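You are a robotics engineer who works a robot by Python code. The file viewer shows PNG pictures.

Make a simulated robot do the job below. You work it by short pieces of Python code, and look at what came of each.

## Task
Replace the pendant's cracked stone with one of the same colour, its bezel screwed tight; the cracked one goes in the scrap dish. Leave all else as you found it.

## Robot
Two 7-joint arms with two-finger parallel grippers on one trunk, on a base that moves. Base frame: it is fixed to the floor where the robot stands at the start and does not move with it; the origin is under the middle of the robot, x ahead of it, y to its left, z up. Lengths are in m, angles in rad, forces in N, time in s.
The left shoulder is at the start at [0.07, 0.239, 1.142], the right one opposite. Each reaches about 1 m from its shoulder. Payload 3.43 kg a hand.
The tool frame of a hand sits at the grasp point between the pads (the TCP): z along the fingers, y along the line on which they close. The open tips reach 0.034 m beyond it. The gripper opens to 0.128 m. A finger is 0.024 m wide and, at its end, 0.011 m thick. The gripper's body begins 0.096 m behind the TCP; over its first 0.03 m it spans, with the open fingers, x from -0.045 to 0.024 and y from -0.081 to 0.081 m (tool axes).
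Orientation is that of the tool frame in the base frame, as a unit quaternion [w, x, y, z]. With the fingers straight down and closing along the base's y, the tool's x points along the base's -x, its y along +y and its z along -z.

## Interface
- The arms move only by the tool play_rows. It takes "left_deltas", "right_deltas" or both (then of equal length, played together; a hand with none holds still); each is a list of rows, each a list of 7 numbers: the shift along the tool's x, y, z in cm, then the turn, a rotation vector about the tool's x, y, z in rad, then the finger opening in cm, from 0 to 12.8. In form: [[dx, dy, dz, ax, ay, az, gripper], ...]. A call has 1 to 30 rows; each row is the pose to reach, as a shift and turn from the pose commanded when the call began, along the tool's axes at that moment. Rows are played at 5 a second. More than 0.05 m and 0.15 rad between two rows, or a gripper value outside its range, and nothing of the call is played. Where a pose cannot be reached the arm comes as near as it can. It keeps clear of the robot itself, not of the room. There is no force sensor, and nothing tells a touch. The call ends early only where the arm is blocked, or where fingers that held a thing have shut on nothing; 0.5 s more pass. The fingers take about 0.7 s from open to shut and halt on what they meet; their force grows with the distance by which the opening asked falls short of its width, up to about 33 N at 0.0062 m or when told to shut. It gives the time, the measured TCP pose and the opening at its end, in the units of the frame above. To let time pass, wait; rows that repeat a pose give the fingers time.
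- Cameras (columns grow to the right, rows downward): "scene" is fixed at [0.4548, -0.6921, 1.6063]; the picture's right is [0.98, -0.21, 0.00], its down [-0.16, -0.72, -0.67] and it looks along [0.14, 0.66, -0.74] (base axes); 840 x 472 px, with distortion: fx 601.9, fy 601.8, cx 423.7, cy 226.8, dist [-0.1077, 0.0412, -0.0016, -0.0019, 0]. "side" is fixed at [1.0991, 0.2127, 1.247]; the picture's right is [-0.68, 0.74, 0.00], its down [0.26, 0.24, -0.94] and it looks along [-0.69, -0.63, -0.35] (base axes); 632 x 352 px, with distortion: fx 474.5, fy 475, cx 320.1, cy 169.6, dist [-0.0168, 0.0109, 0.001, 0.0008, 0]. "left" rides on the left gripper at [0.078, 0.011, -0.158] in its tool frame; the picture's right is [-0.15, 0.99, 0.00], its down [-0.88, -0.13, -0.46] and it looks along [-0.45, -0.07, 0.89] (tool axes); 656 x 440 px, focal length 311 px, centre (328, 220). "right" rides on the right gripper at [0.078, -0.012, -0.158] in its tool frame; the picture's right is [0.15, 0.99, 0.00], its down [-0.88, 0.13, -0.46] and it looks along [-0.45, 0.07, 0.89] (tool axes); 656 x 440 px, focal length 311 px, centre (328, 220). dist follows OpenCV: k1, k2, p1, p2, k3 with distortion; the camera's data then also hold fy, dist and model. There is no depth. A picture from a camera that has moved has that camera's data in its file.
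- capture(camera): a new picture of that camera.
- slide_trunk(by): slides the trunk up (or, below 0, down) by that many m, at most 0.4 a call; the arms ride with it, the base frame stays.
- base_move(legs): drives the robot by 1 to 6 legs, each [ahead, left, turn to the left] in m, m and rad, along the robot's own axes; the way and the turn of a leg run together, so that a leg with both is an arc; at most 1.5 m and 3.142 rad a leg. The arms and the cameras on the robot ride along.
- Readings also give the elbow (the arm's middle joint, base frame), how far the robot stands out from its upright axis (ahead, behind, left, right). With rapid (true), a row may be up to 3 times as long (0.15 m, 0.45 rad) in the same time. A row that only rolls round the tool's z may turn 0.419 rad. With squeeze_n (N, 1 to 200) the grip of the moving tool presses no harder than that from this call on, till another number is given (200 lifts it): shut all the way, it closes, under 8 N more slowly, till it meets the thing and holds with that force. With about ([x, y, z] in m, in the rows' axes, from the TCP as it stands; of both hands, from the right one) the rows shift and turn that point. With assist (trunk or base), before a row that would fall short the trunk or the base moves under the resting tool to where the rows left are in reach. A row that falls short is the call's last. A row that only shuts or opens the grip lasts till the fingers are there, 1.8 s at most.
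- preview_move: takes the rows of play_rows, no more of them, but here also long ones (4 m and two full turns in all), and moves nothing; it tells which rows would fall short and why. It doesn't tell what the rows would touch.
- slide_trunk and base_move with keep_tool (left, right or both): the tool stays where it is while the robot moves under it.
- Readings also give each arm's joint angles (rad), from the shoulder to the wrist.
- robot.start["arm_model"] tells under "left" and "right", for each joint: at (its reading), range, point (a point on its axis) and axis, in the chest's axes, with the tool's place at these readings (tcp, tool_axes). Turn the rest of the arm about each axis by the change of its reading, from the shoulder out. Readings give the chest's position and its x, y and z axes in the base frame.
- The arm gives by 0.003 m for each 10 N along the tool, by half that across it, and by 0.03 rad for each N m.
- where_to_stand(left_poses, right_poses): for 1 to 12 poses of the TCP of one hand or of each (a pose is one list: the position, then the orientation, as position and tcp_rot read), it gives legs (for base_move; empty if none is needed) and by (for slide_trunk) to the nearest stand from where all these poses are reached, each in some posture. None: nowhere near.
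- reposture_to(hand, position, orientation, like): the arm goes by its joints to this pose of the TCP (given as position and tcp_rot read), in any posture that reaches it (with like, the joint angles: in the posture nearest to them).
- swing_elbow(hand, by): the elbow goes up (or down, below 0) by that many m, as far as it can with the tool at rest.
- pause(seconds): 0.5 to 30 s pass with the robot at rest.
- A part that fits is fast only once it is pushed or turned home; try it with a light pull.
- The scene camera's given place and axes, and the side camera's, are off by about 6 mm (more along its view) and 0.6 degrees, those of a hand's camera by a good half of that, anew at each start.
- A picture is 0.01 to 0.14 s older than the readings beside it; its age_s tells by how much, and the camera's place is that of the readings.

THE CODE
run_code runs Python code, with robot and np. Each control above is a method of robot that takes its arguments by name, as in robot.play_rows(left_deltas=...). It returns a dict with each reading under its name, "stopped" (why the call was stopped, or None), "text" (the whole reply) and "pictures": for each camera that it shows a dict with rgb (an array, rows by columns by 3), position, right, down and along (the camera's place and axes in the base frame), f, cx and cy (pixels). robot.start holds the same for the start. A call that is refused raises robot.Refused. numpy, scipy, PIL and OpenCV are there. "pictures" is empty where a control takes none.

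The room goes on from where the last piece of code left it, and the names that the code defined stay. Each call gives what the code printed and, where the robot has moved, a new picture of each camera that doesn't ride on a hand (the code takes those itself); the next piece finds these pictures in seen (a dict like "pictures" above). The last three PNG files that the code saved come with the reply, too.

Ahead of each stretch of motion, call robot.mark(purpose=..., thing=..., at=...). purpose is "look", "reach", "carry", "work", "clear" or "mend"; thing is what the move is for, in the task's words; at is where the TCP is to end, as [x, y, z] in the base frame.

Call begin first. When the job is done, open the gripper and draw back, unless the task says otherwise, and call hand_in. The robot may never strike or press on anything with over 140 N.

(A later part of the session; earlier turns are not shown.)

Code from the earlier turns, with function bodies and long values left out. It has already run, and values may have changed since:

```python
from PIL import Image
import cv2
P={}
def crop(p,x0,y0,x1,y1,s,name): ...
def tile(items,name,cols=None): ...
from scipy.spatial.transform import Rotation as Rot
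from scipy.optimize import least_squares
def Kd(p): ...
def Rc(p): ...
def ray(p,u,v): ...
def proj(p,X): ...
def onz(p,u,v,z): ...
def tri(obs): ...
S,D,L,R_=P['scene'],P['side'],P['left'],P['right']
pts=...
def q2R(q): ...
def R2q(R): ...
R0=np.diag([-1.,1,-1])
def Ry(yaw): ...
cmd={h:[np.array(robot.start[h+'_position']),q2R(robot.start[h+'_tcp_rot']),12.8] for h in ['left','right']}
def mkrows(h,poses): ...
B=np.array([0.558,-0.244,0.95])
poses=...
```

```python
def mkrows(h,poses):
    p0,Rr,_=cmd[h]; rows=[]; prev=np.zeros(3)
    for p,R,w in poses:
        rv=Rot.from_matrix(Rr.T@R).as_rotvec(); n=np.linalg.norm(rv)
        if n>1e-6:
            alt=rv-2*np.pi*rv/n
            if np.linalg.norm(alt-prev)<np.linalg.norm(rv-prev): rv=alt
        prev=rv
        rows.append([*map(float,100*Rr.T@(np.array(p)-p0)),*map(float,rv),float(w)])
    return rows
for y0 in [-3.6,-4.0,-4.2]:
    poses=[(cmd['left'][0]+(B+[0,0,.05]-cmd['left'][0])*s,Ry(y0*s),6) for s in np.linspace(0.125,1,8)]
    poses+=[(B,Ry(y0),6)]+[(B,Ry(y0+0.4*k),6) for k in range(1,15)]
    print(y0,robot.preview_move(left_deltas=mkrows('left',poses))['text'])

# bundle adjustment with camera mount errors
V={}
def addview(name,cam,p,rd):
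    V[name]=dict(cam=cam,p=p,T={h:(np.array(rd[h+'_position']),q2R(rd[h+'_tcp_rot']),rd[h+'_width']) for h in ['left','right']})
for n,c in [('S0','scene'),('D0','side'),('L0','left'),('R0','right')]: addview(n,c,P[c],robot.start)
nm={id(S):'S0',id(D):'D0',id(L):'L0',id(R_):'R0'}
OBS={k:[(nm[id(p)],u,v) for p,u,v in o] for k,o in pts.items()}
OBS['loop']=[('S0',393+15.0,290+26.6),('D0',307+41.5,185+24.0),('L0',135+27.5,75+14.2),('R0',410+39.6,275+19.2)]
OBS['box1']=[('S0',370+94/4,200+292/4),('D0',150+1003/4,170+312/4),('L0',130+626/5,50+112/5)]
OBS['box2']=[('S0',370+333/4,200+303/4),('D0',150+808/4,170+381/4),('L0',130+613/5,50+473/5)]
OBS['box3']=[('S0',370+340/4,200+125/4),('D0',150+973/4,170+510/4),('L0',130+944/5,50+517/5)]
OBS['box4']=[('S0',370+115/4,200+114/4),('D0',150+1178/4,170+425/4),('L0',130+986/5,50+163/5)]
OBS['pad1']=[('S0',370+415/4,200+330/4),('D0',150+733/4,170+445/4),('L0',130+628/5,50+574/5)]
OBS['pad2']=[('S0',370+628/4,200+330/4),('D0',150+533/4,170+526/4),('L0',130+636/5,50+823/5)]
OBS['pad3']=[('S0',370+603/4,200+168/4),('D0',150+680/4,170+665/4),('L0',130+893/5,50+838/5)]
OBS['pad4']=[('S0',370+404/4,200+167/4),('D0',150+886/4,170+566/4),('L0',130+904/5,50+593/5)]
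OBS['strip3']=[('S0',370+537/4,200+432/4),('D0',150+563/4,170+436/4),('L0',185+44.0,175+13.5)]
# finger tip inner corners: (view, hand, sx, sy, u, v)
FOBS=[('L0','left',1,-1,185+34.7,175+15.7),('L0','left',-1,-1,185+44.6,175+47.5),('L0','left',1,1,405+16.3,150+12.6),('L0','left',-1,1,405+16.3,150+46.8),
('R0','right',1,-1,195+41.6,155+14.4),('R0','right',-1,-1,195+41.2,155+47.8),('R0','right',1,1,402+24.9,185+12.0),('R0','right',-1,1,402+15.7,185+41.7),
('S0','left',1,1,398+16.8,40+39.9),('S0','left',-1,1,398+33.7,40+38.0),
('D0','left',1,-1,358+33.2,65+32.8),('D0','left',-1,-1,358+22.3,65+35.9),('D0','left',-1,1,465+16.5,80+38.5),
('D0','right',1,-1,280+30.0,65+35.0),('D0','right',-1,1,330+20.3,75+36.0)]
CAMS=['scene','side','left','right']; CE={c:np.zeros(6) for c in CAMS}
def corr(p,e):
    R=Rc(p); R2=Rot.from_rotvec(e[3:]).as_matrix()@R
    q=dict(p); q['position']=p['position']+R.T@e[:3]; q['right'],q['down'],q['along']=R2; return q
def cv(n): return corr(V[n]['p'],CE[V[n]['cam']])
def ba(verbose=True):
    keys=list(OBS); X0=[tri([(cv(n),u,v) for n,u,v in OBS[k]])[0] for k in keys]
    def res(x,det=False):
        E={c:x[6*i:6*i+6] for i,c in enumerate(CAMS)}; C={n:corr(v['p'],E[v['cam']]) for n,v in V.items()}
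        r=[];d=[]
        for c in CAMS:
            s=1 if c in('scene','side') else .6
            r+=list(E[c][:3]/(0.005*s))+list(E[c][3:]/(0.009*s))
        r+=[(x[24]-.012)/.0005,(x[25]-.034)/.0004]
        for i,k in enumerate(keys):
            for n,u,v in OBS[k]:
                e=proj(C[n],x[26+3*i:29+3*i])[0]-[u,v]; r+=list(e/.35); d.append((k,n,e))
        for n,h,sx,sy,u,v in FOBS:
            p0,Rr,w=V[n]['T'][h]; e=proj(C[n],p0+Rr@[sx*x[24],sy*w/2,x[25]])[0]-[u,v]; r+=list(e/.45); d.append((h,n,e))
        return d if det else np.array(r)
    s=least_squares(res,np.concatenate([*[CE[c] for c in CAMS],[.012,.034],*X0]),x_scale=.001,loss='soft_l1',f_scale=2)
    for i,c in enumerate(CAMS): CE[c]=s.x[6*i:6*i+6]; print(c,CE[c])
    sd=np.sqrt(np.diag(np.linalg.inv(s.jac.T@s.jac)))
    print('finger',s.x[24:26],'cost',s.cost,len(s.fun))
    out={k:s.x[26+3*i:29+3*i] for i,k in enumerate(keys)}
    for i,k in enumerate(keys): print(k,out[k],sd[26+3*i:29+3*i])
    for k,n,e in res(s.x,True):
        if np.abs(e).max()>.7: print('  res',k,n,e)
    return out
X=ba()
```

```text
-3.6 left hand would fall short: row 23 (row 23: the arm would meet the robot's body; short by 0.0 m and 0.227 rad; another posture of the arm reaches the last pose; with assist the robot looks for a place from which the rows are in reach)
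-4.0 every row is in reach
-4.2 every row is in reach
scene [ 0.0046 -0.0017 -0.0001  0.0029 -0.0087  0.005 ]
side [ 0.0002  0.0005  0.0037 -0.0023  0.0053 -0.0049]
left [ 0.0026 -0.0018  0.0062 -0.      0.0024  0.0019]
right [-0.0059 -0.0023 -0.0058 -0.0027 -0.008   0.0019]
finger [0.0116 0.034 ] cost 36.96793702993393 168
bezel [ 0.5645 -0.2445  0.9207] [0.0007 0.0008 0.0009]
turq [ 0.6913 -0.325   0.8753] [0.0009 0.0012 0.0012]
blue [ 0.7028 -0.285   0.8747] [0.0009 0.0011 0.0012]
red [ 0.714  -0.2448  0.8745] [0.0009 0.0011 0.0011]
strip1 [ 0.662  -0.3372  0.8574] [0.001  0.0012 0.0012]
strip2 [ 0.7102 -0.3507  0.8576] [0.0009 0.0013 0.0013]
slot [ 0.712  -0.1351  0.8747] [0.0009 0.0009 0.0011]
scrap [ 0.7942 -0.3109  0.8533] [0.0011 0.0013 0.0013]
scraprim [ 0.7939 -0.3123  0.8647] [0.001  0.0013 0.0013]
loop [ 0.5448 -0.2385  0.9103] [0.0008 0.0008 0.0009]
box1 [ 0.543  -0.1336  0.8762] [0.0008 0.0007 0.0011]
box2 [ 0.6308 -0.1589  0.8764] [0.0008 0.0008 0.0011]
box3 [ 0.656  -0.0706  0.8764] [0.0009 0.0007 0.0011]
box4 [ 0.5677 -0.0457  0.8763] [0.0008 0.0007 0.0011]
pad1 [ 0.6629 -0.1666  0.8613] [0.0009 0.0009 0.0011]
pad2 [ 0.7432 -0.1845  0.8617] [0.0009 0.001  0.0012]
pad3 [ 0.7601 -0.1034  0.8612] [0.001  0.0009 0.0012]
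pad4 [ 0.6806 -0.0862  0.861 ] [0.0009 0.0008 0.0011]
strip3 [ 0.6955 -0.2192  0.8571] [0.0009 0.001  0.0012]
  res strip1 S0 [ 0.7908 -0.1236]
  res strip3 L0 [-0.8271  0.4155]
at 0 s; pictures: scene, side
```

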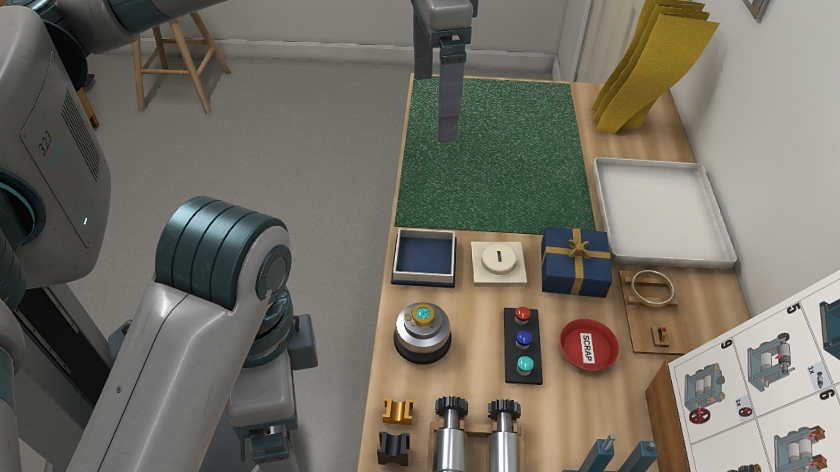

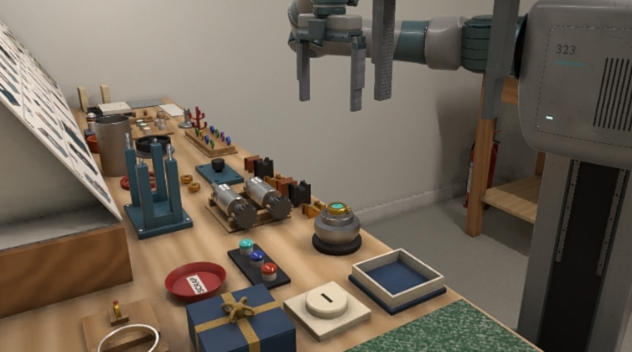

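```python
last=robot.start
yaw={'left':0.,'right':0.}
def show(r):
    for h in ['left','right']:
        R=q2R(r[h+'_tcp_rot']); p=np.array(r[h+'_position'])
        print(h,p,'w',r[h+'_width'],'dp',p-cmd[h][0],'dR',Rot.from_matrix(R@cmd[h][1].T).as_rotvec(),'tip',p+R@[0,0,.034],r[h+'_joint angles'])
    print('t',r['t'],'stopped',r['stopped'],'chest',r['chest position'])
def play(left=None,right=None,**kw):
    global last
    a={}
    if left: a['left_deltas']=mkrows('left',left)
    if right: a['right_deltas']=mkrows('right',right)
    r=robot.play_rows(**a,**kw); last=r
    for h,ps in [('left',left),('right',right)]:
        if ps: cmd[h]=[np.array(ps[-1][0],float),ps[-1][1],ps[-1][2]]
    show(r)
    if r['stopped']: print(r['text'])
    return r
def trap(n,k=3):
    v=np.minimum(1,np.minimum(np.arange(1,n+1),np.arange(n,0,-1))/(k+.001)); return np.cumsum(v)/v.sum()
def snap(name,cam):
    r=robot.capture(camera=cam); p=r['pictures'][cam]
    addview(name,cam,p,r if 'left_position' in r else last); return p
Bz=X['bezel'].copy()
tgt=Bz+[0,0,.034+.022]
robot.mark(purpose='reach',thing="pendant's bezel",at=list(map(float,tgt)))
p0=cmd['left'][0].copy()
poses=[]
for s in trap(28):
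    sxy=1-(1-s)**1.6
    p=p0+(tgt-p0)*[sxy,sxy,s]
    poses.append((p,Ry(-3.7*s),12.8+(4.8-12.8)*min(1,s*1.5)))
r=play(left=poses); yaw['left']=-3.7
print(r['text'])
L1=snap('L1','left');S1=snap('S1','scene');D1=snap('D1','side');R1=snap('R1','right')
crop(L1,0,0,656,440,2,'a.png')
tile([(S1,423,305,40,8),(D1,337,200,40,8),(L1,328,175,64,5),(R1,440,305,40,8)],'b.png',2)
```

```text
left [ 0.565  -0.2443  0.9774] w 0.0472 dp [0.0005 0.0002 0.0007] dR [ 0.0008 -0.0044 -0.0029] tip [ 0.5651 -0.2443  0.9434] [1.648, -0.298, -1.452, 1.087, 1.585, -1.688, -2.309]
right [ 0.3869 -0.4211  1.0638] w 0.128 dp [ 0.0004  0.     -0.0002] dR [0.002 0.    0.   ] tip [ 0.3869 -0.421   1.0298] [1.459, 1.344, -0.897, 2.26, -1.211, 2.014, -2.152]
t 6.2 stopped None chest [0.004, -0.0023, 1.1393]
t: 6.2
left_position: [0.565, -0.2443, 0.9774]
left_tcp_rot: [-0.001, 0.961, -0.277, 0.002]
left_width: 0.0472
left_joint angles: [1.648, -0.298, -1.452, 1.087, 1.585, -1.688, -2.309]
left_elbow: [0.4663, 0.0786, 1.175]
right_position: [0.3869, -0.4211, 1.0638]
right_tcp_rot: [0.0, 0.0, 1.0, 0.002]
right_width: 0.128
right_joint angles: [1.459, 1.344, -0.897, 2.26, -1.211, 2.014, -2.152]
right_elbow: [0.1927, -0.651, 1.1472]
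left joints allow a turn about the tool's z of: [0.524, -5.236]
trunk travel left (down, up): [-0.622, 0.318]
robot x, y, heading: [0.0025, 0.0002, -0.0]
stands out: [0.647, 0.299, 0.311, 0.734]
chest position: [0.004, -0.0023, 1.1393]
chest axes: [[1.0, 0.0, -0.0036], [0.0, 1.0, 0.0028], [0.0036, -0.0028, 1.0]]
at 6 s; pictures: scene, side, a.png, b.png
```

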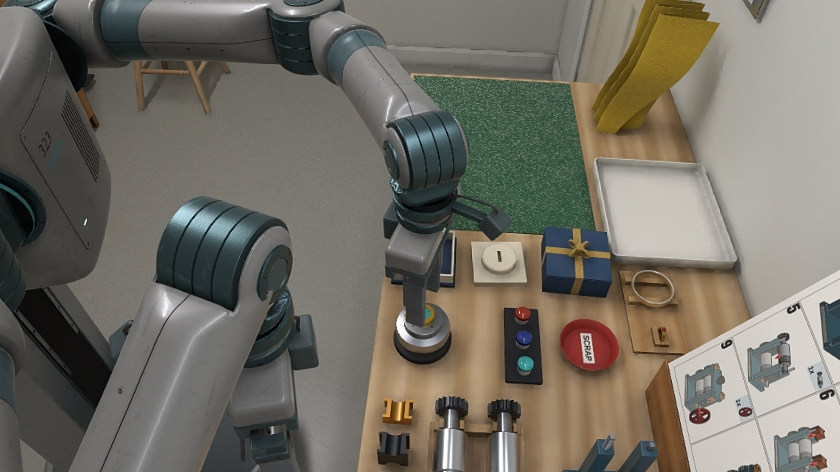

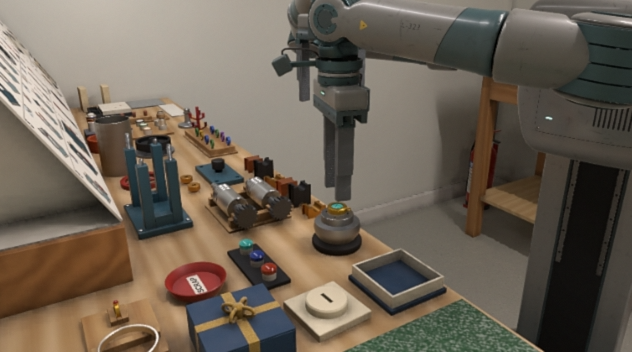

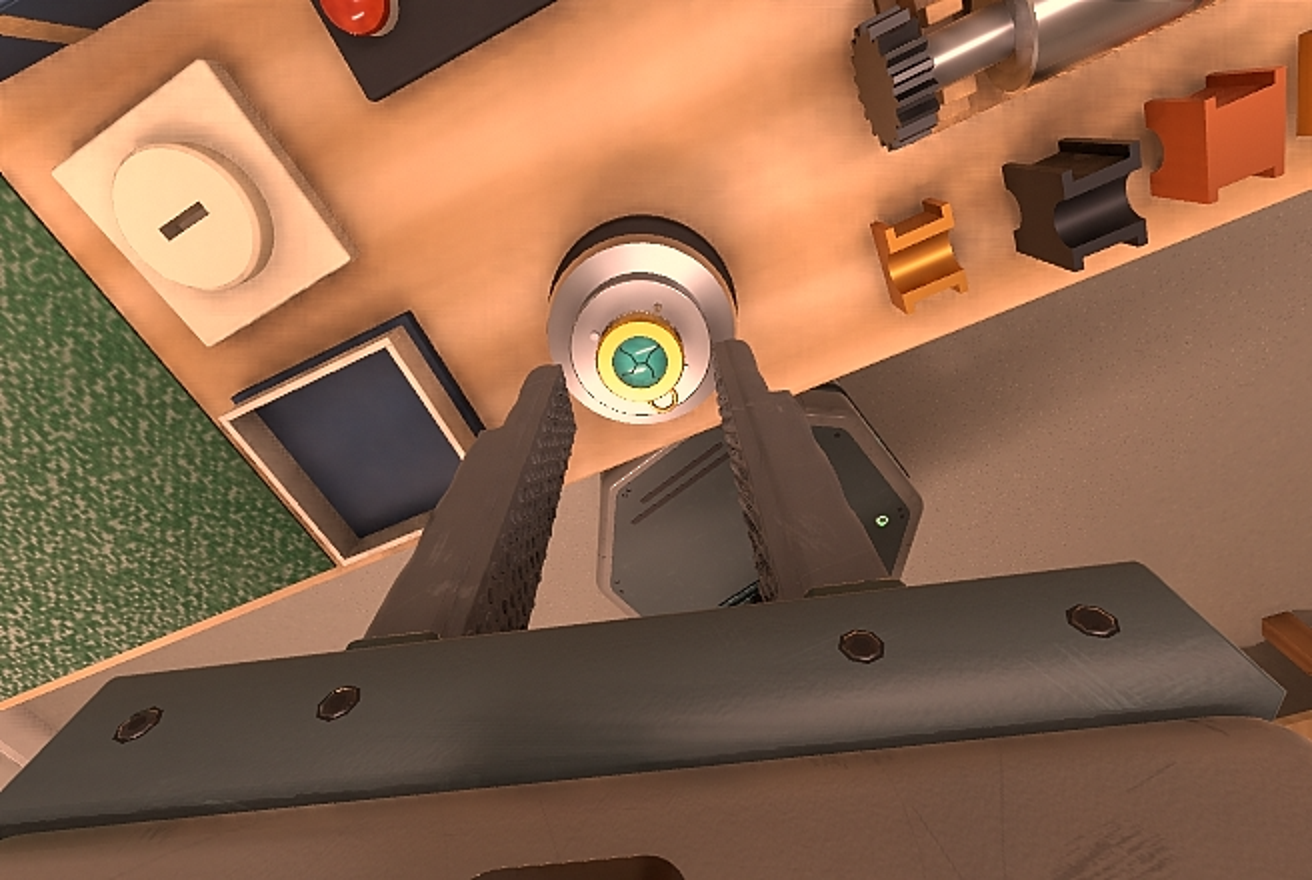

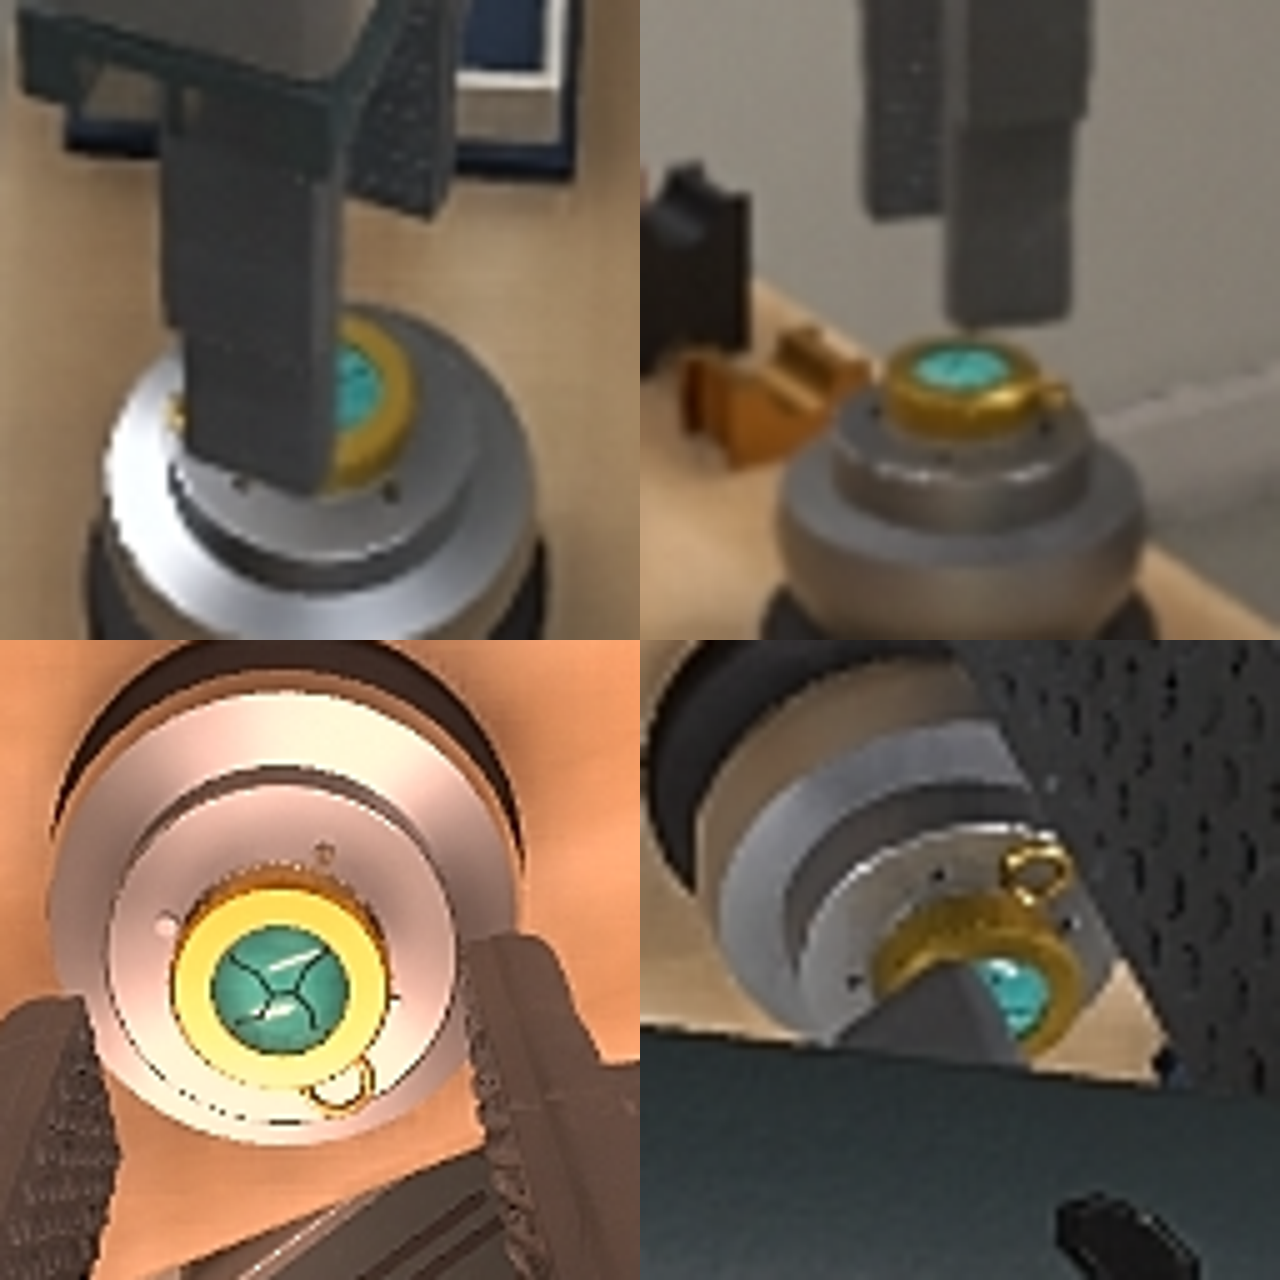

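```python
OBS['bezel'].append(('L1',264+280/5,111+(990-640)/5))
OBS['loop'].append(('L1',264+339/5,111+(1081-640)/5))
for k,u,v in [('slot',184,221),('pad1',351,258),('pad2',203,59),('pad3',52,173),('pad4',208,347),('box2',388,333),('box3',218,417),('box4',342,567),('strip3',373,102)]: OBS[k].append(('L1',u/2,v/2))
FOBS+=[('L1','left',1,-1,264+82/5,111+(995-640)/5),('L1','left',-1,-1,264+122/5,111+(1158-640)/5),('L1','left',1,1,264+465/5,111+(941-640)/5),
('S1','left',1,-1,383+432/8,265+221/8),('D1','left',1,1,297+(872-640)/8,160+221/8)]
X=ba()
def circ(c,r,n=90):
    a=np.linspace(0,2*np.pi,n); return np.array(c)+np.c_[r*np.cos(a),r*np.sin(a),0*a]
def over(items,curves,name,cols=2):
    its=[]
    for n,c,h,s in items:
        p=cv(n); u,v=np.round(proj(p,c)[0]).astype(int)
        im=np.array(Image.fromarray(p['rgb']).crop((u-h,v-h,u+h,v+h)).resize((2*h*s,2*h*s),Image.BICUBIC))
        for k,cu in enumerate(curves):
            q=(proj(p,cu)-[u-h,v-h])*s
            for a in q: cv2.circle(im,(int(a[0]),int(a[1])),1,[(255,0,0),(0,0,255),(255,0,255),(0,255,0)][k%4],-1)
        its.append((im,h*s,h*s,h*s,1))
    tile(its,name,cols)
Bz=X['bezel']
over([('S0',Bz,20,16),('D0',Bz,20,16),('L1',Bz,32,10),('R0',Bz,20,16)],[circ(Bz,.01,40),circ(Bz,.016,50),circ(Bz-[0,0,.009],.016,50)],'a.png')
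over([('L0',Bz,20,16),('D1',Bz,20,16),('L1',Bz,32,10),('R1',Bz,20,16)],[],'b.png')
```

```text
scene [ 0.0045  0.0016  0.0025 -0.002  -0.0101  0.0094]
side [-0.001   0.0015 -0.0005 -0.0015  0.0039 -0.0007]
left [ 0.0034 -0.0019  0.0059  0.0029 -0.0027  0.003 ]
right [-0.0064 -0.0031 -0.0059  0.0011 -0.0102  0.0016]
finger [0.0117 0.0339] cost 128.3479122514856 200
bezel [ 0.5667 -0.2426  0.9197] [0.0003 0.0003 0.0007]
turq [ 0.6937 -0.3227  0.8742] [0.0005 0.0005 0.0009]
blue [ 0.7052 -0.2826  0.8738] [0.0004 0.0005 0.0009]
red [ 0.7163 -0.2423  0.8736] [0.0005 0.0006 0.0009]
strip1 [ 0.6644 -0.3348  0.8563] [0.0005 0.0005 0.001 ]
strip2 [ 0.7127 -0.3482  0.8565] [0.0005 0.0006 0.001 ]
slot [ 0.7139 -0.1325  0.8739] [0.0004 0.0004 0.0008]
scrap [ 0.7969 -0.308   0.8523] [0.0006 0.0007 0.001 ]
scraprim [ 0.7966 -0.3094  0.8636] [0.0006 0.0007 0.001 ]
loop [ 0.5469 -0.2368  0.9091] [0.0003 0.0003 0.0007]
box1 [ 0.5447 -0.1315  0.8754] [0.0004 0.0005 0.0009]
box2 [ 0.633  -0.1572  0.875 ] [0.0003 0.0004 0.0008]
box3 [ 0.6579 -0.0683  0.8755] [0.0004 0.0005 0.0008]
box4 [ 0.5697 -0.0431  0.8764] [0.0004 0.0005 0.0008]
pad1 [ 0.6651 -0.1642  0.8606] [0.0003 0.0004 0.0009]
pad2 [ 0.745  -0.1815  0.8608] [0.0005 0.0004 0.0009]
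pad3 [ 0.7624 -0.1005  0.8608] [0.0005 0.0005 0.0009]
pad4 [ 0.6825 -0.0834  0.8608] [0.0004 0.0005 0.0009]
strip3 [ 0.6971 -0.2166  0.8561] [0.0004 0.0004 0.0009]
  res strip1 S0 [ 0.8047 -0.152 ]
  res loop D0 [-0.9491  0.2258]
  res box2 S0 [0.176  0.8023]
  res box2 L1 [-0.0572  1.1873]
  res box4 L1 [0.7033 0.0725]
  res strip3 D0 [0.7517 0.363 ]
  res strip3 L0 [-0.8684 -0.098 ]
  res left L0 [-2.8875 -1.1725]
  res left L0 [-2.2734 -0.884 ]
  res left L0 [-3.2172 -0.6106]
  res left L0 [-2.849   0.0175]
  res left D0 [-1.2009 -0.396 ]
  res right D0 [ 0.41   -0.8186]
  res left L1 [ 2.9825 -0.0973]
  res left L1 [2.2324 0.2708]
  res left L1 [1.113  0.5914]
at 6 s; pictures: a.png, b.png
```

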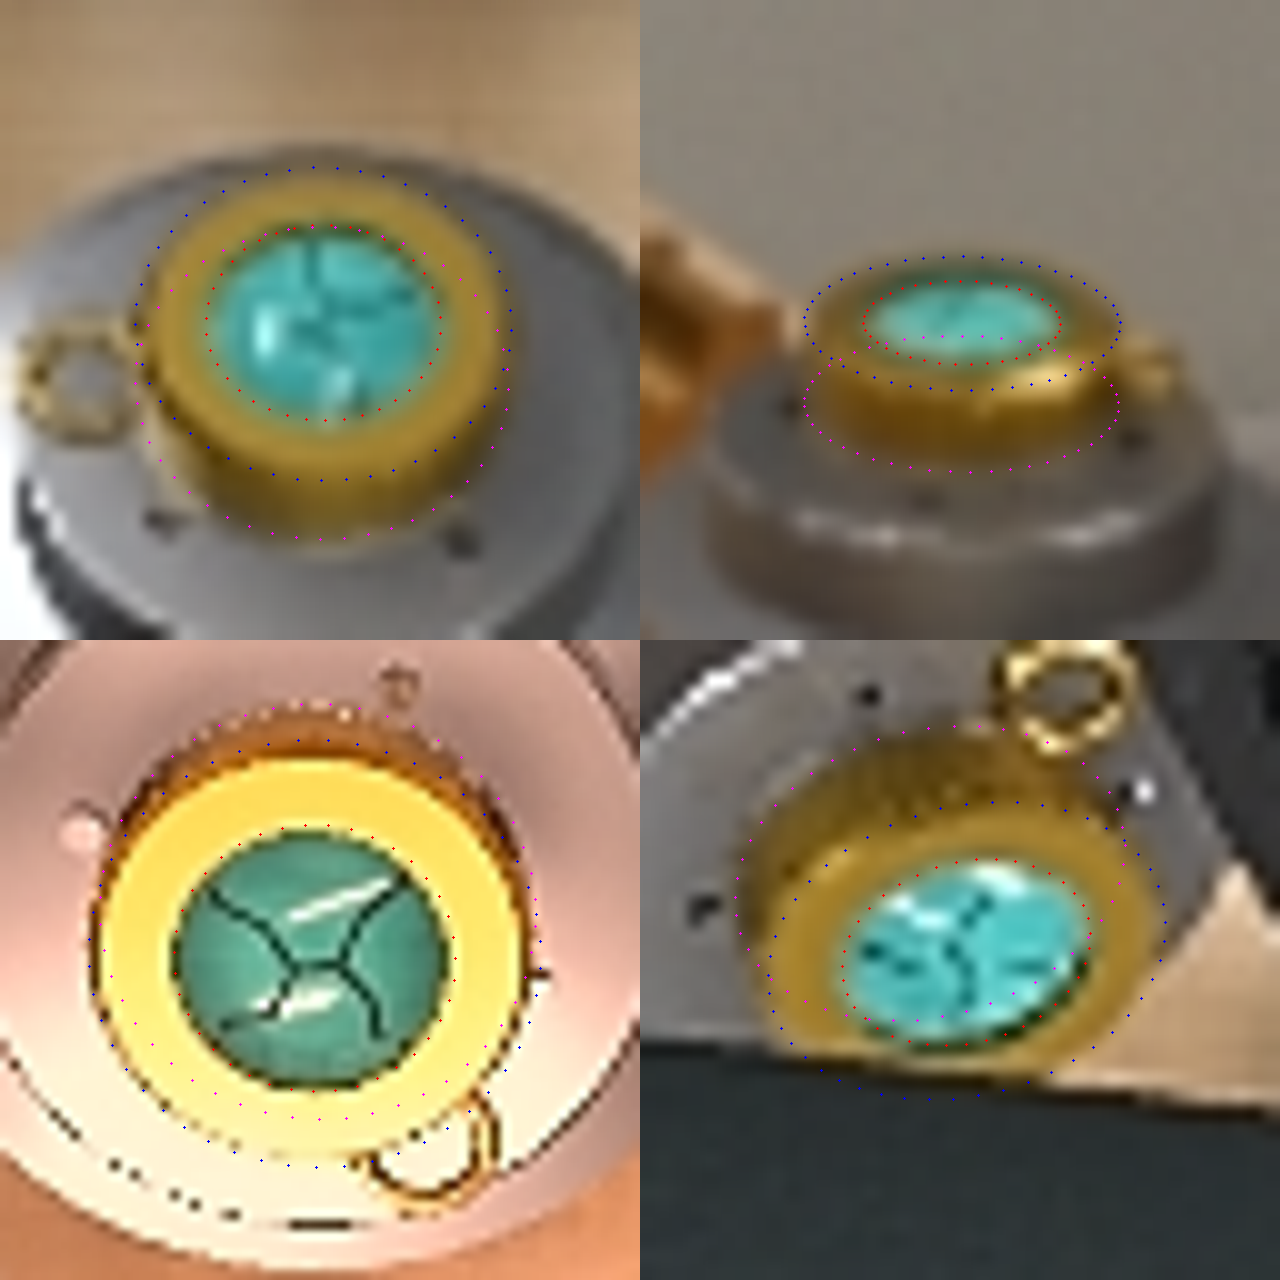

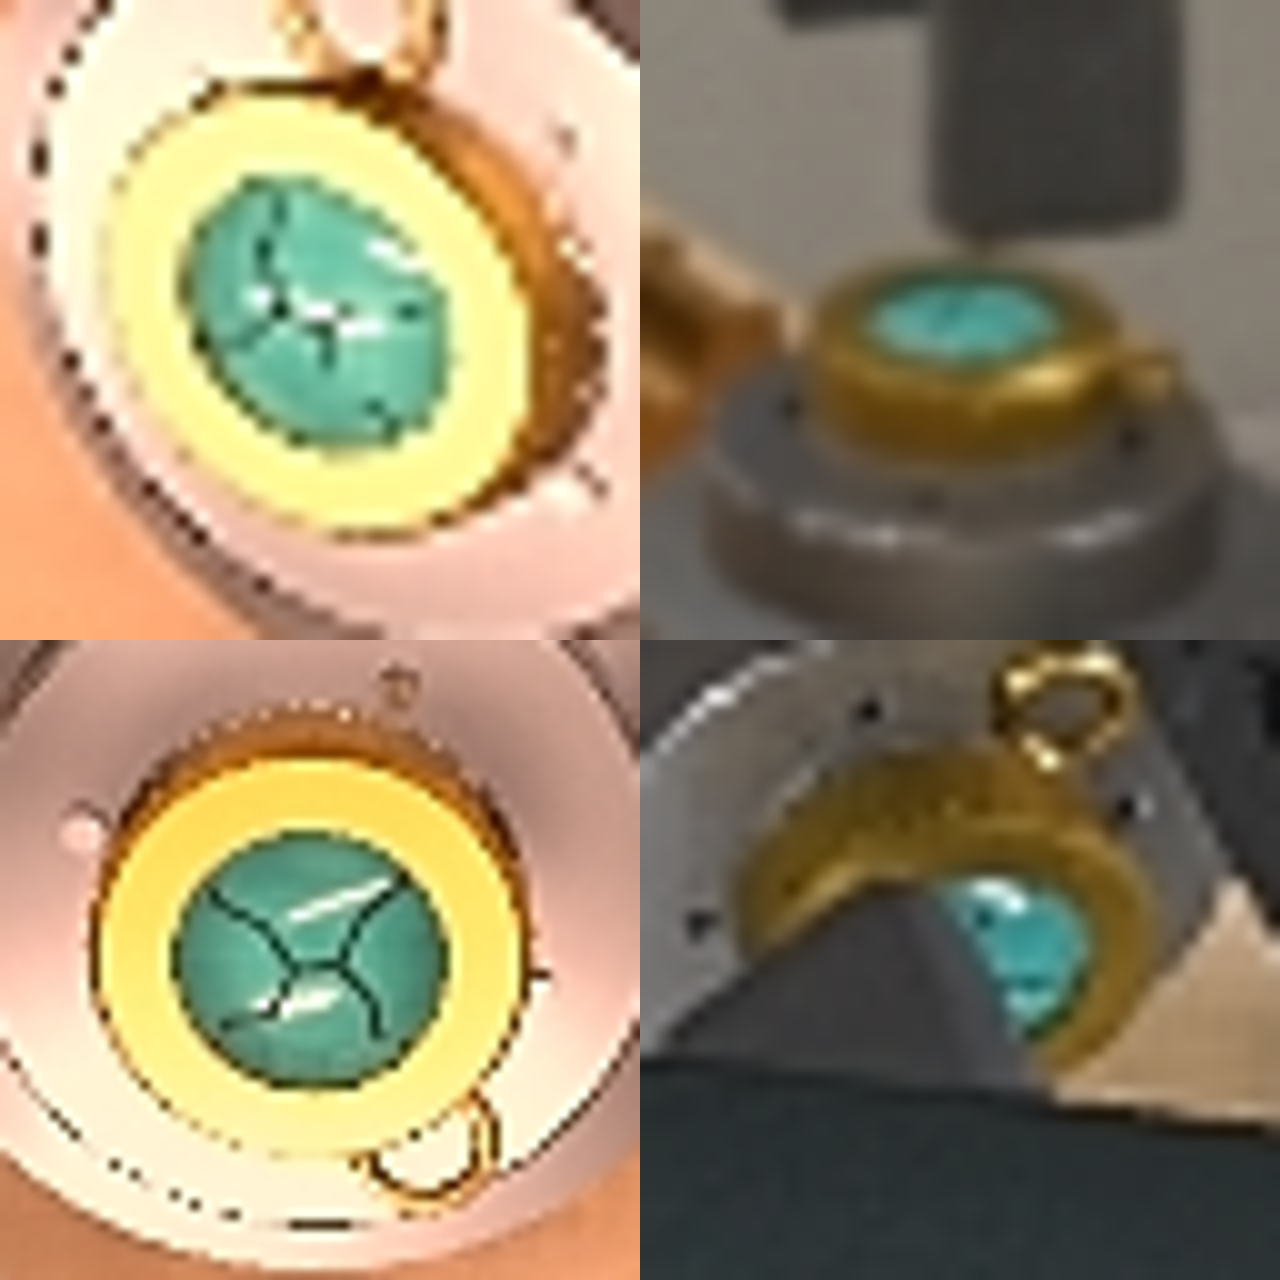

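```python
for n in ['L0','L1','R0','R1']:
    v=V[n]; p0,Rr,w=v['T'][v['cam']]
    print(n,Rr.T@(v['p']['position']-p0),(Rc(v['p'])@Rr).ravel())
for i in range(3):
    r=robot.capture(camera='left'); print({k:v for k,v in r.items() if k!='pictures'}, r['pictures']['left']['position'])
print(V['L1']['p']['position'],last['left_tcp_rot'],robot.start['left_tcp_rot'])
print(robot.start['pictures'].keys())
```

```text
L0 [ 0.0761  0.0136 -0.1584] [-0.1451  0.9894 -0.     -0.8813 -0.1293 -0.4545 -0.4497 -0.0659  0.8907]
L1 [ 0.0774  0.0105 -0.1571] [-0.1441  0.9896  0.0002 -0.88   -0.1281 -0.4575 -0.4527 -0.0661  0.8892]
R0 [ 0.0782 -0.0094 -0.1571] [ 0.1463  0.9892  0.0008 -0.8811  0.1307 -0.4545 -0.4497  0.0658  0.8908]
R1 [ 0.0778 -0.0092 -0.158 ] [ 0.1458  0.9893  0.0022 -0.8811  0.1309 -0.4544 -0.4499  0.0643  0.8908]
{'stopped': None, 'text': 'taken', 'taken': ''} [ 0.6242 -0.2945  1.1347]
{'stopped': None, 'text': 'taken', 'taken': ''} [ 0.6242 -0.2945  1.1347]
{'stopped': None, 'text': 'taken', 'taken': ''} [ 0.6242 -0.2945  1.1347]
[ 0.6242 -0.2945  1.1347] [-0.001, 0.961, -0.277, 0.002] [0.0, 0.0, 1.0, 0.001]
dict_keys(['scene', 'right', 'left', 'side'])
at 6 s; pictures: none, as the robot has not moved
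```

```python
print({c:robot.start['pictures'][c]['position'] for c in ['left','right']})
def orth(R): u,s,vt=np.linalg.svd(R); return u@vt
MNT={'left':(np.array([.078,.011,-.158]),orth(np.array([[-.1455,.9894,0],[-.881,-.1296,-.455],[-.450,-.066,.8905]]))),
'right':(np.array([.078,-.012,-.158]),orth(np.array([[.1455,.9894,0],[-.881,.1296,-.455],[-.450,.066,.8905]])))}
PE={}   # pose errors, key (hand, stop)
def pkey(n,h):
    return (h,tuple(np.round(V[n]['T'][h][0],4)))
def tpose(n,h,PE):
    p0,Rr,w=V[n]['T'][h]; e=PE.get(pkey(n,h),np.zeros(6))
    return p0+e[:3],Rot.from_rotvec(e[3:]).as_matrix()@Rr,w
def cam(n,E,PE):
    v=V[n]; c=v['cam']; p=v['p']
    if c in MNT:
        p0,Rr,w=tpose(n,c,PE); p=dict(p); p['position']=p0+Rr@MNT[c][0]; p['right'],p['down'],p['along']=MNT[c][1]@Rr.T
    return corr(p,E[c])
def cv(n): return cam(n,CE,PE)
def ba(sp=.0008,sr=.003,only=None):
    keys=list(OBS); X0=[tri([(cv(n),u,v) for n,u,v in OBS[k]])[0] for k in keys]
    used={n for k in keys for n,_,_ in OBS[k]}|{f[0] for f in FOBS}
    pk=sorted({pkey(n,V[n]['cam']) for n in used if V[n]['cam'] in MNT}|{pkey(f[0],f[1]) for f in FOBS}); o=26+3*len(keys)
    def res(x,det=False):
        E={c:x[6*i:6*i+6] for i,c in enumerate(CAMS)}; pe={k:x[o+6*i:o+6*i+6] for i,k in enumerate(pk)}
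        C={n:cam(n,E,pe) for n in used}
        r=[];d=[]
        for c in CAMS:
            s=1 if c in('scene','side') else .6
            r+=list(E[c][:3]/(np.array([.006,.006,.01])*s))+list(E[c][3:]/(0.01*s))
        for k in pk: r+=list(pe[k][:3]/sp)+list(pe[k][3:]/sr)
        r+=[(x[24]-.012)/.0005,(x[25]-.034)/.0004]
        for n in used:
            ob=[(k,x[26+3*i:29+3*i],(u,v),.35) for i,k in enumerate(keys) for m,u,v in OBS[k] if m==n]
            for m,h,sx,sy,u,v in FOBS:
                if m==n:
                    p0,Rr,w=tpose(n,h,pe); ob.append((h,p0+Rr@[sx*x[24],sy*w/2,x[25]],(u,v),.5))
            e=proj(C[n],np.array([b[1] for b in ob]))-np.array([b[2] for b in ob])
            for b,ee in zip(ob,e): r+=list(ee/b[3]); d.append((b[0],n,ee))
        return d if det else np.array(r)
    s=least_squares(res,np.concatenate([*[CE[c] for c in CAMS],[.012,.034],*X0,*[PE.get(k,np.zeros(6)) for k in pk]]),x_scale=.001,loss='soft_l1',f_scale=2,max_nfev=25)
    for i,c in enumerate(CAMS): CE[c]=s.x[6*i:6*i+6]; print(c,CE[c])
    for i,k in enumerate(pk): PE[k]=s.x[o+6*i:o+6*i+6]; print(k[0],np.array(k[1]),PE[k])
    sd=np.sqrt(np.diag(np.linalg.inv(s.jac.T@s.jac)))
    print('finger',s.x[24:26],'cost',s.cost,len(s.fun))
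    out={k:s.x[26+3*i:29+3*i] for i,k in enumerate(keys)}
    for i,k in enumerate(keys):
        if not only or k in only: print(k,out[k],sd[26+3*i:29+3*i])
    for k,n,e in res(s.x,True):
        if np.abs(e).max()>.7: print('  res',k,n,e)
    return out
X=ba(only=['bezel','loop','turq','scrap'])
X2=ba(sp=.002,only=['bezel','loop','turq','scrap'])
```

```text
{'left': array([ 0.5424, -0.0431,  1.3137]), 'right': array([ 0.3083, -0.4308,  1.2211])}
scene [ 0.004   0.0007  0.0038 -0.0003 -0.0104  0.0056]
side [-0.0016  0.0006  0.0049 -0.0017  0.0029 -0.003 ]
left [ 0.0042 -0.0003  0.0067 -0.     -0.0035  0.0003]
right [-0.0026 -0.0033 -0.0051  0.0007 -0.0044  0.0023]
left [ 0.565  -0.2443  0.9774] [-0.0006  0.      0.0009 -0.001   0.0008  0.0022]
left [ 0.6185 -0.0564  1.1553] [ 0.0005 -0.0006 -0.0003 -0.0016 -0.0001 -0.0003]
right [ 0.3865 -0.4211  1.064 ] [-0.      0.0007 -0.0005  0.0016 -0.0006  0.0016]
finger [0.0117 0.034 ] cost 49.69985975193113 218
bezel [ 0.5654 -0.2436  0.9208] [0.0007 0.0007 0.001 ]
turq [ 0.6918 -0.3237  0.8753] [0.0008 0.001  0.0012]
scrap [ 0.7945 -0.3095  0.8535] [0.001  0.0011 0.0013]
loop [ 0.5457 -0.2379  0.9103] [0.0007 0.0007 0.001 ]
  res box2 L1 [-0.1011  1.0104]
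  res left L1 [ 0.8341 -0.2207]
  res left L1 [-1.2817  0.168 ]
  res strip1 S0 [ 0.8064 -0.1587]
  res box2 S0 [0.175  0.9731]
  res strip3 L0 [-0.8917  0.092 ]
  res loop D0 [-0.8354 -0.0683]
scene [ 0.0031  0.001   0.0055 -0.0007 -0.0112  0.0044]
side [-0.0028 -0.0002  0.0071 -0.001   0.0009 -0.0025]
left [ 0.004  -0.0003  0.0069  0.0001 -0.0042 -0.0005]
right [-0.0021 -0.0032 -0.0051  0.0001 -0.0026  0.0022]
left [ 0.565  -0.2443  0.9774] [-0.001   0.0001  0.0014 -0.001   0.0009  0.0016]
left [ 0.6185 -0.0564  1.1553] [ 0.0004 -0.0016 -0.0002 -0.0007  0.0002 -0.0011]
right [ 0.3865 -0.4211  1.064 ] [ 0.0003  0.002  -0.0008  0.0012 -0.0006  0.001 ]
finger [0.0117 0.034 ] cost 46.64181997842497 218
bezel [ 0.565  -0.2436  0.9213] [0.0013 0.0013 0.0014]
turq [ 0.691  -0.3236  0.8757] [0.0014 0.0015 0.0016]
scrap [ 0.7934 -0.3096  0.854 ] [0.0016 0.0017 0.0017]
loop [ 0.5453 -0.2378  0.9108] [0.0013 0.0013 0.0015]
  res box2 L1 [-0.0945  0.99  ]
  res left L1 [ 0.8276 -0.1843]
  res left L1 [-1.2347  0.1503]
  res strip1 S0 [ 0.8009 -0.157 ]
  res box2 S0 [0.1796 0.9701]
  res strip3 L0 [-0.9048  0.1245]
  res loop D0 [-0.8214 -0.1396]
at 6 s; pictures: none, as the robot has not moved
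```

```python
X=ba(only=['bezel'])
def line(h,tgt,n,y=None,w=None,k=2):
    p0,R_0,w0=cmd[h]; y0=yaw[h]; y=y0 if y is None else y; w=w0 if w is None else w
    yaw[h]=y
    return [(p0+(np.array(tgt)-p0)*s,Ry(y0+(y-y0)*s),w0+(w-w0)*s) for s in trap(n,k)]
G=np.array([0.5653,-0.2438,0.9467])
robot.mark(purpose='reach',thing="pendant's bezel",at=list(map(float,G)))
r=play(left=line('left',G,4))
L2=snap('L2','left');S2=snap('S2','scene');D2=snap('D2','side');R2=snap('R2','right')
Bz=X['bezel']
over([('S2',Bz,20,16),('D2',Bz,20,16),('L2',Bz,53,6),('R2',Bz,20,16)],[circ(Bz,.01,40),circ(Bz,.0155,50)],'a.png')
```

```text
scene [ 0.004   0.0007  0.0038 -0.0003 -0.0104  0.0056]
side [-0.0016  0.0006  0.0049 -0.0017  0.0029 -0.003 ]
left [ 0.0042 -0.0003  0.0067 -0.     -0.0035  0.0003]
right [-0.0026 -0.0033 -0.0051  0.0007 -0.0044  0.0023]
left [ 0.565  -0.2443  0.9774] [-0.0006  0.      0.0009 -0.001   0.0008  0.0022]
left [ 0.6185 -0.0564  1.1553] [ 0.0005 -0.0006 -0.0003 -0.0016 -0.0001 -0.0003]
right [ 0.3865 -0.4211  1.064 ] [-0.      0.0007 -0.0005  0.0016 -0.0006  0.0016]
finger [0.0117 0.034 ] cost 49.699859751928926 218
bezel [ 0.5654 -0.2436  0.9208] [0.0007 0.0007 0.001 ]
  res box2 L1 [-0.1011  1.0104]
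  res left L1 [ 0.8341 -0.2207]
  res left L1 [-1.2817  0.168 ]
  res strip1 S0 [ 0.8064 -0.1587]
  res box2 S0 [0.175  0.9731]
  res strip3 L0 [-0.8917  0.092 ]
  res loop D0 [-0.8354 -0.0683]
left [ 0.5644 -0.2422  0.9479] w 0.0472 dp [-0.0009  0.0016  0.0012] dR [ 0.0008 -0.0044 -0.0009] tip [ 0.5645 -0.2422  0.9139] [1.607, -0.29, -1.491, 1.108, 1.564, -1.646, -2.3]
right [ 0.3869 -0.4211  1.0638] w 0.128 dp [ 0.0004  0.     -0.0002] dR [0.002 0.    0.   ] tip [ 0.3869 -0.421   1.0298] [1.452, 1.347, -0.901, 2.264, -1.216, 2.007, -2.154]
t 8.4 stopped None chest [0.0045, -0.0038, 1.1433]
at 8 s; pictures: scene, side, a.png
```

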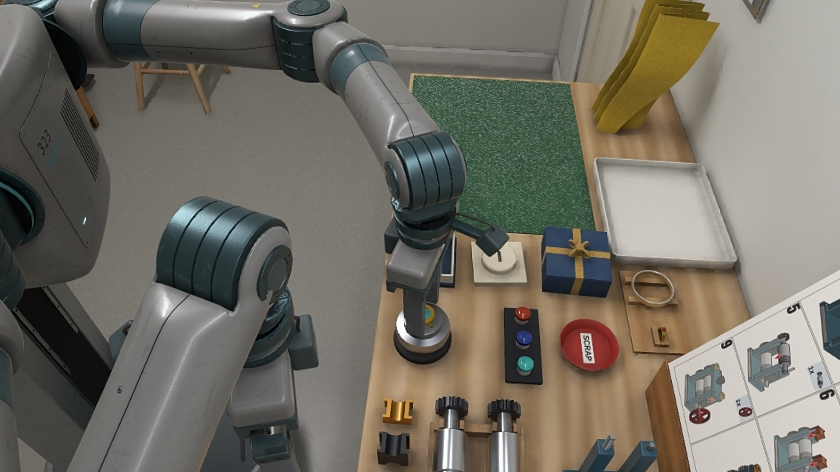

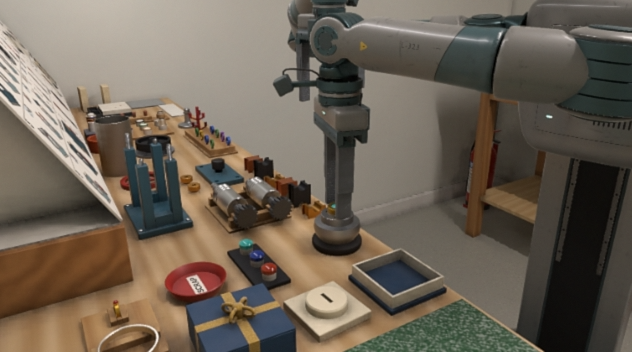

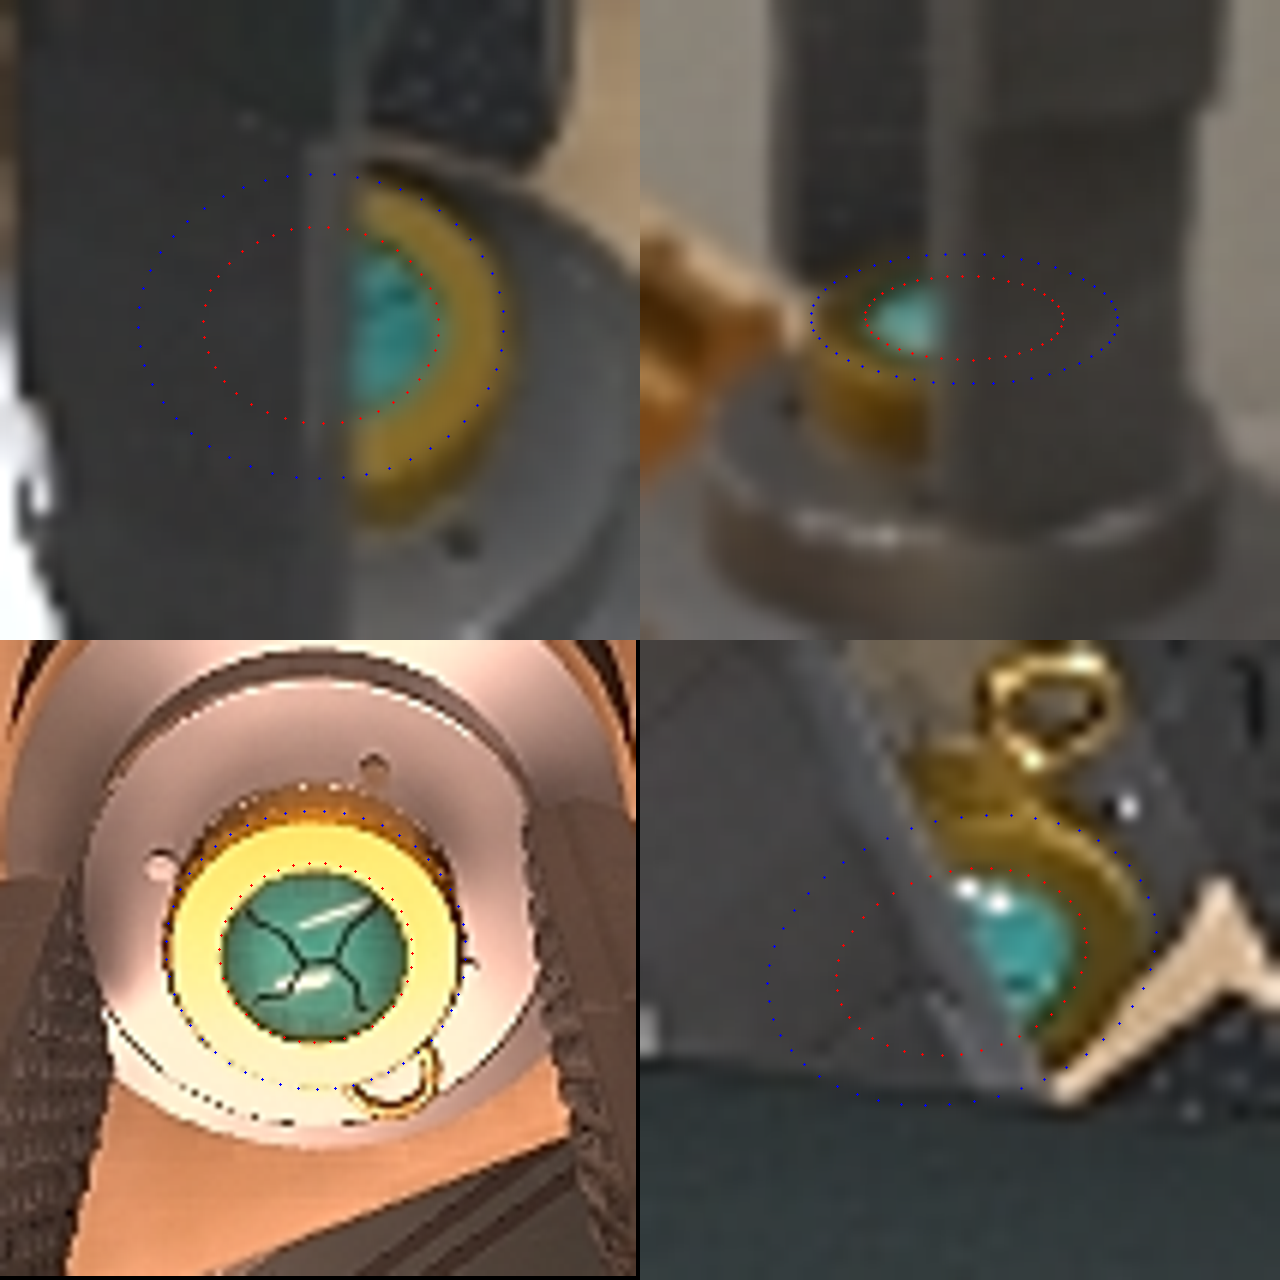

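```python
def px(n,c,h,s,x,y):
    u,v=np.round(proj(cv(n),c)[0]).astype(int); return (n,u-h+x/s,v-h+y/s)
o=px('L2',Bz,53,6,315,956-640); f=px('S2',Bz,20,16,520,174)
OBS['bezel'].append(o); FOBS.append(('S2','left',1,-1,f[1],f[2]))
ks=['slot','pad1','pad2','pad3','pad4','box2','box3','box4','strip3']
over([('L2',X[k],16,12) for k in ks],[X[k][None] for k in ks],'a.png',3)
def fingers(n,h):
    p0,Rr,w=tpose(n,h,PE); out=[]
    for sy in (-1,1):
        out+=[p0+Rr@[x,sy*w/2,.034] for x in np.linspace(-.0117,.0117,12)]
        for sx in (-1,1): out+=[p0+Rr@[sx*.0117,sy*w/2,z] for z in np.linspace(.014,.034,8)]
    return np.array(out)
over([('L2',Bz,60,10)],[fingers('L2','left')],'b.png',1)
```

```text
at 8 s; pictures: a.png, b.png
```

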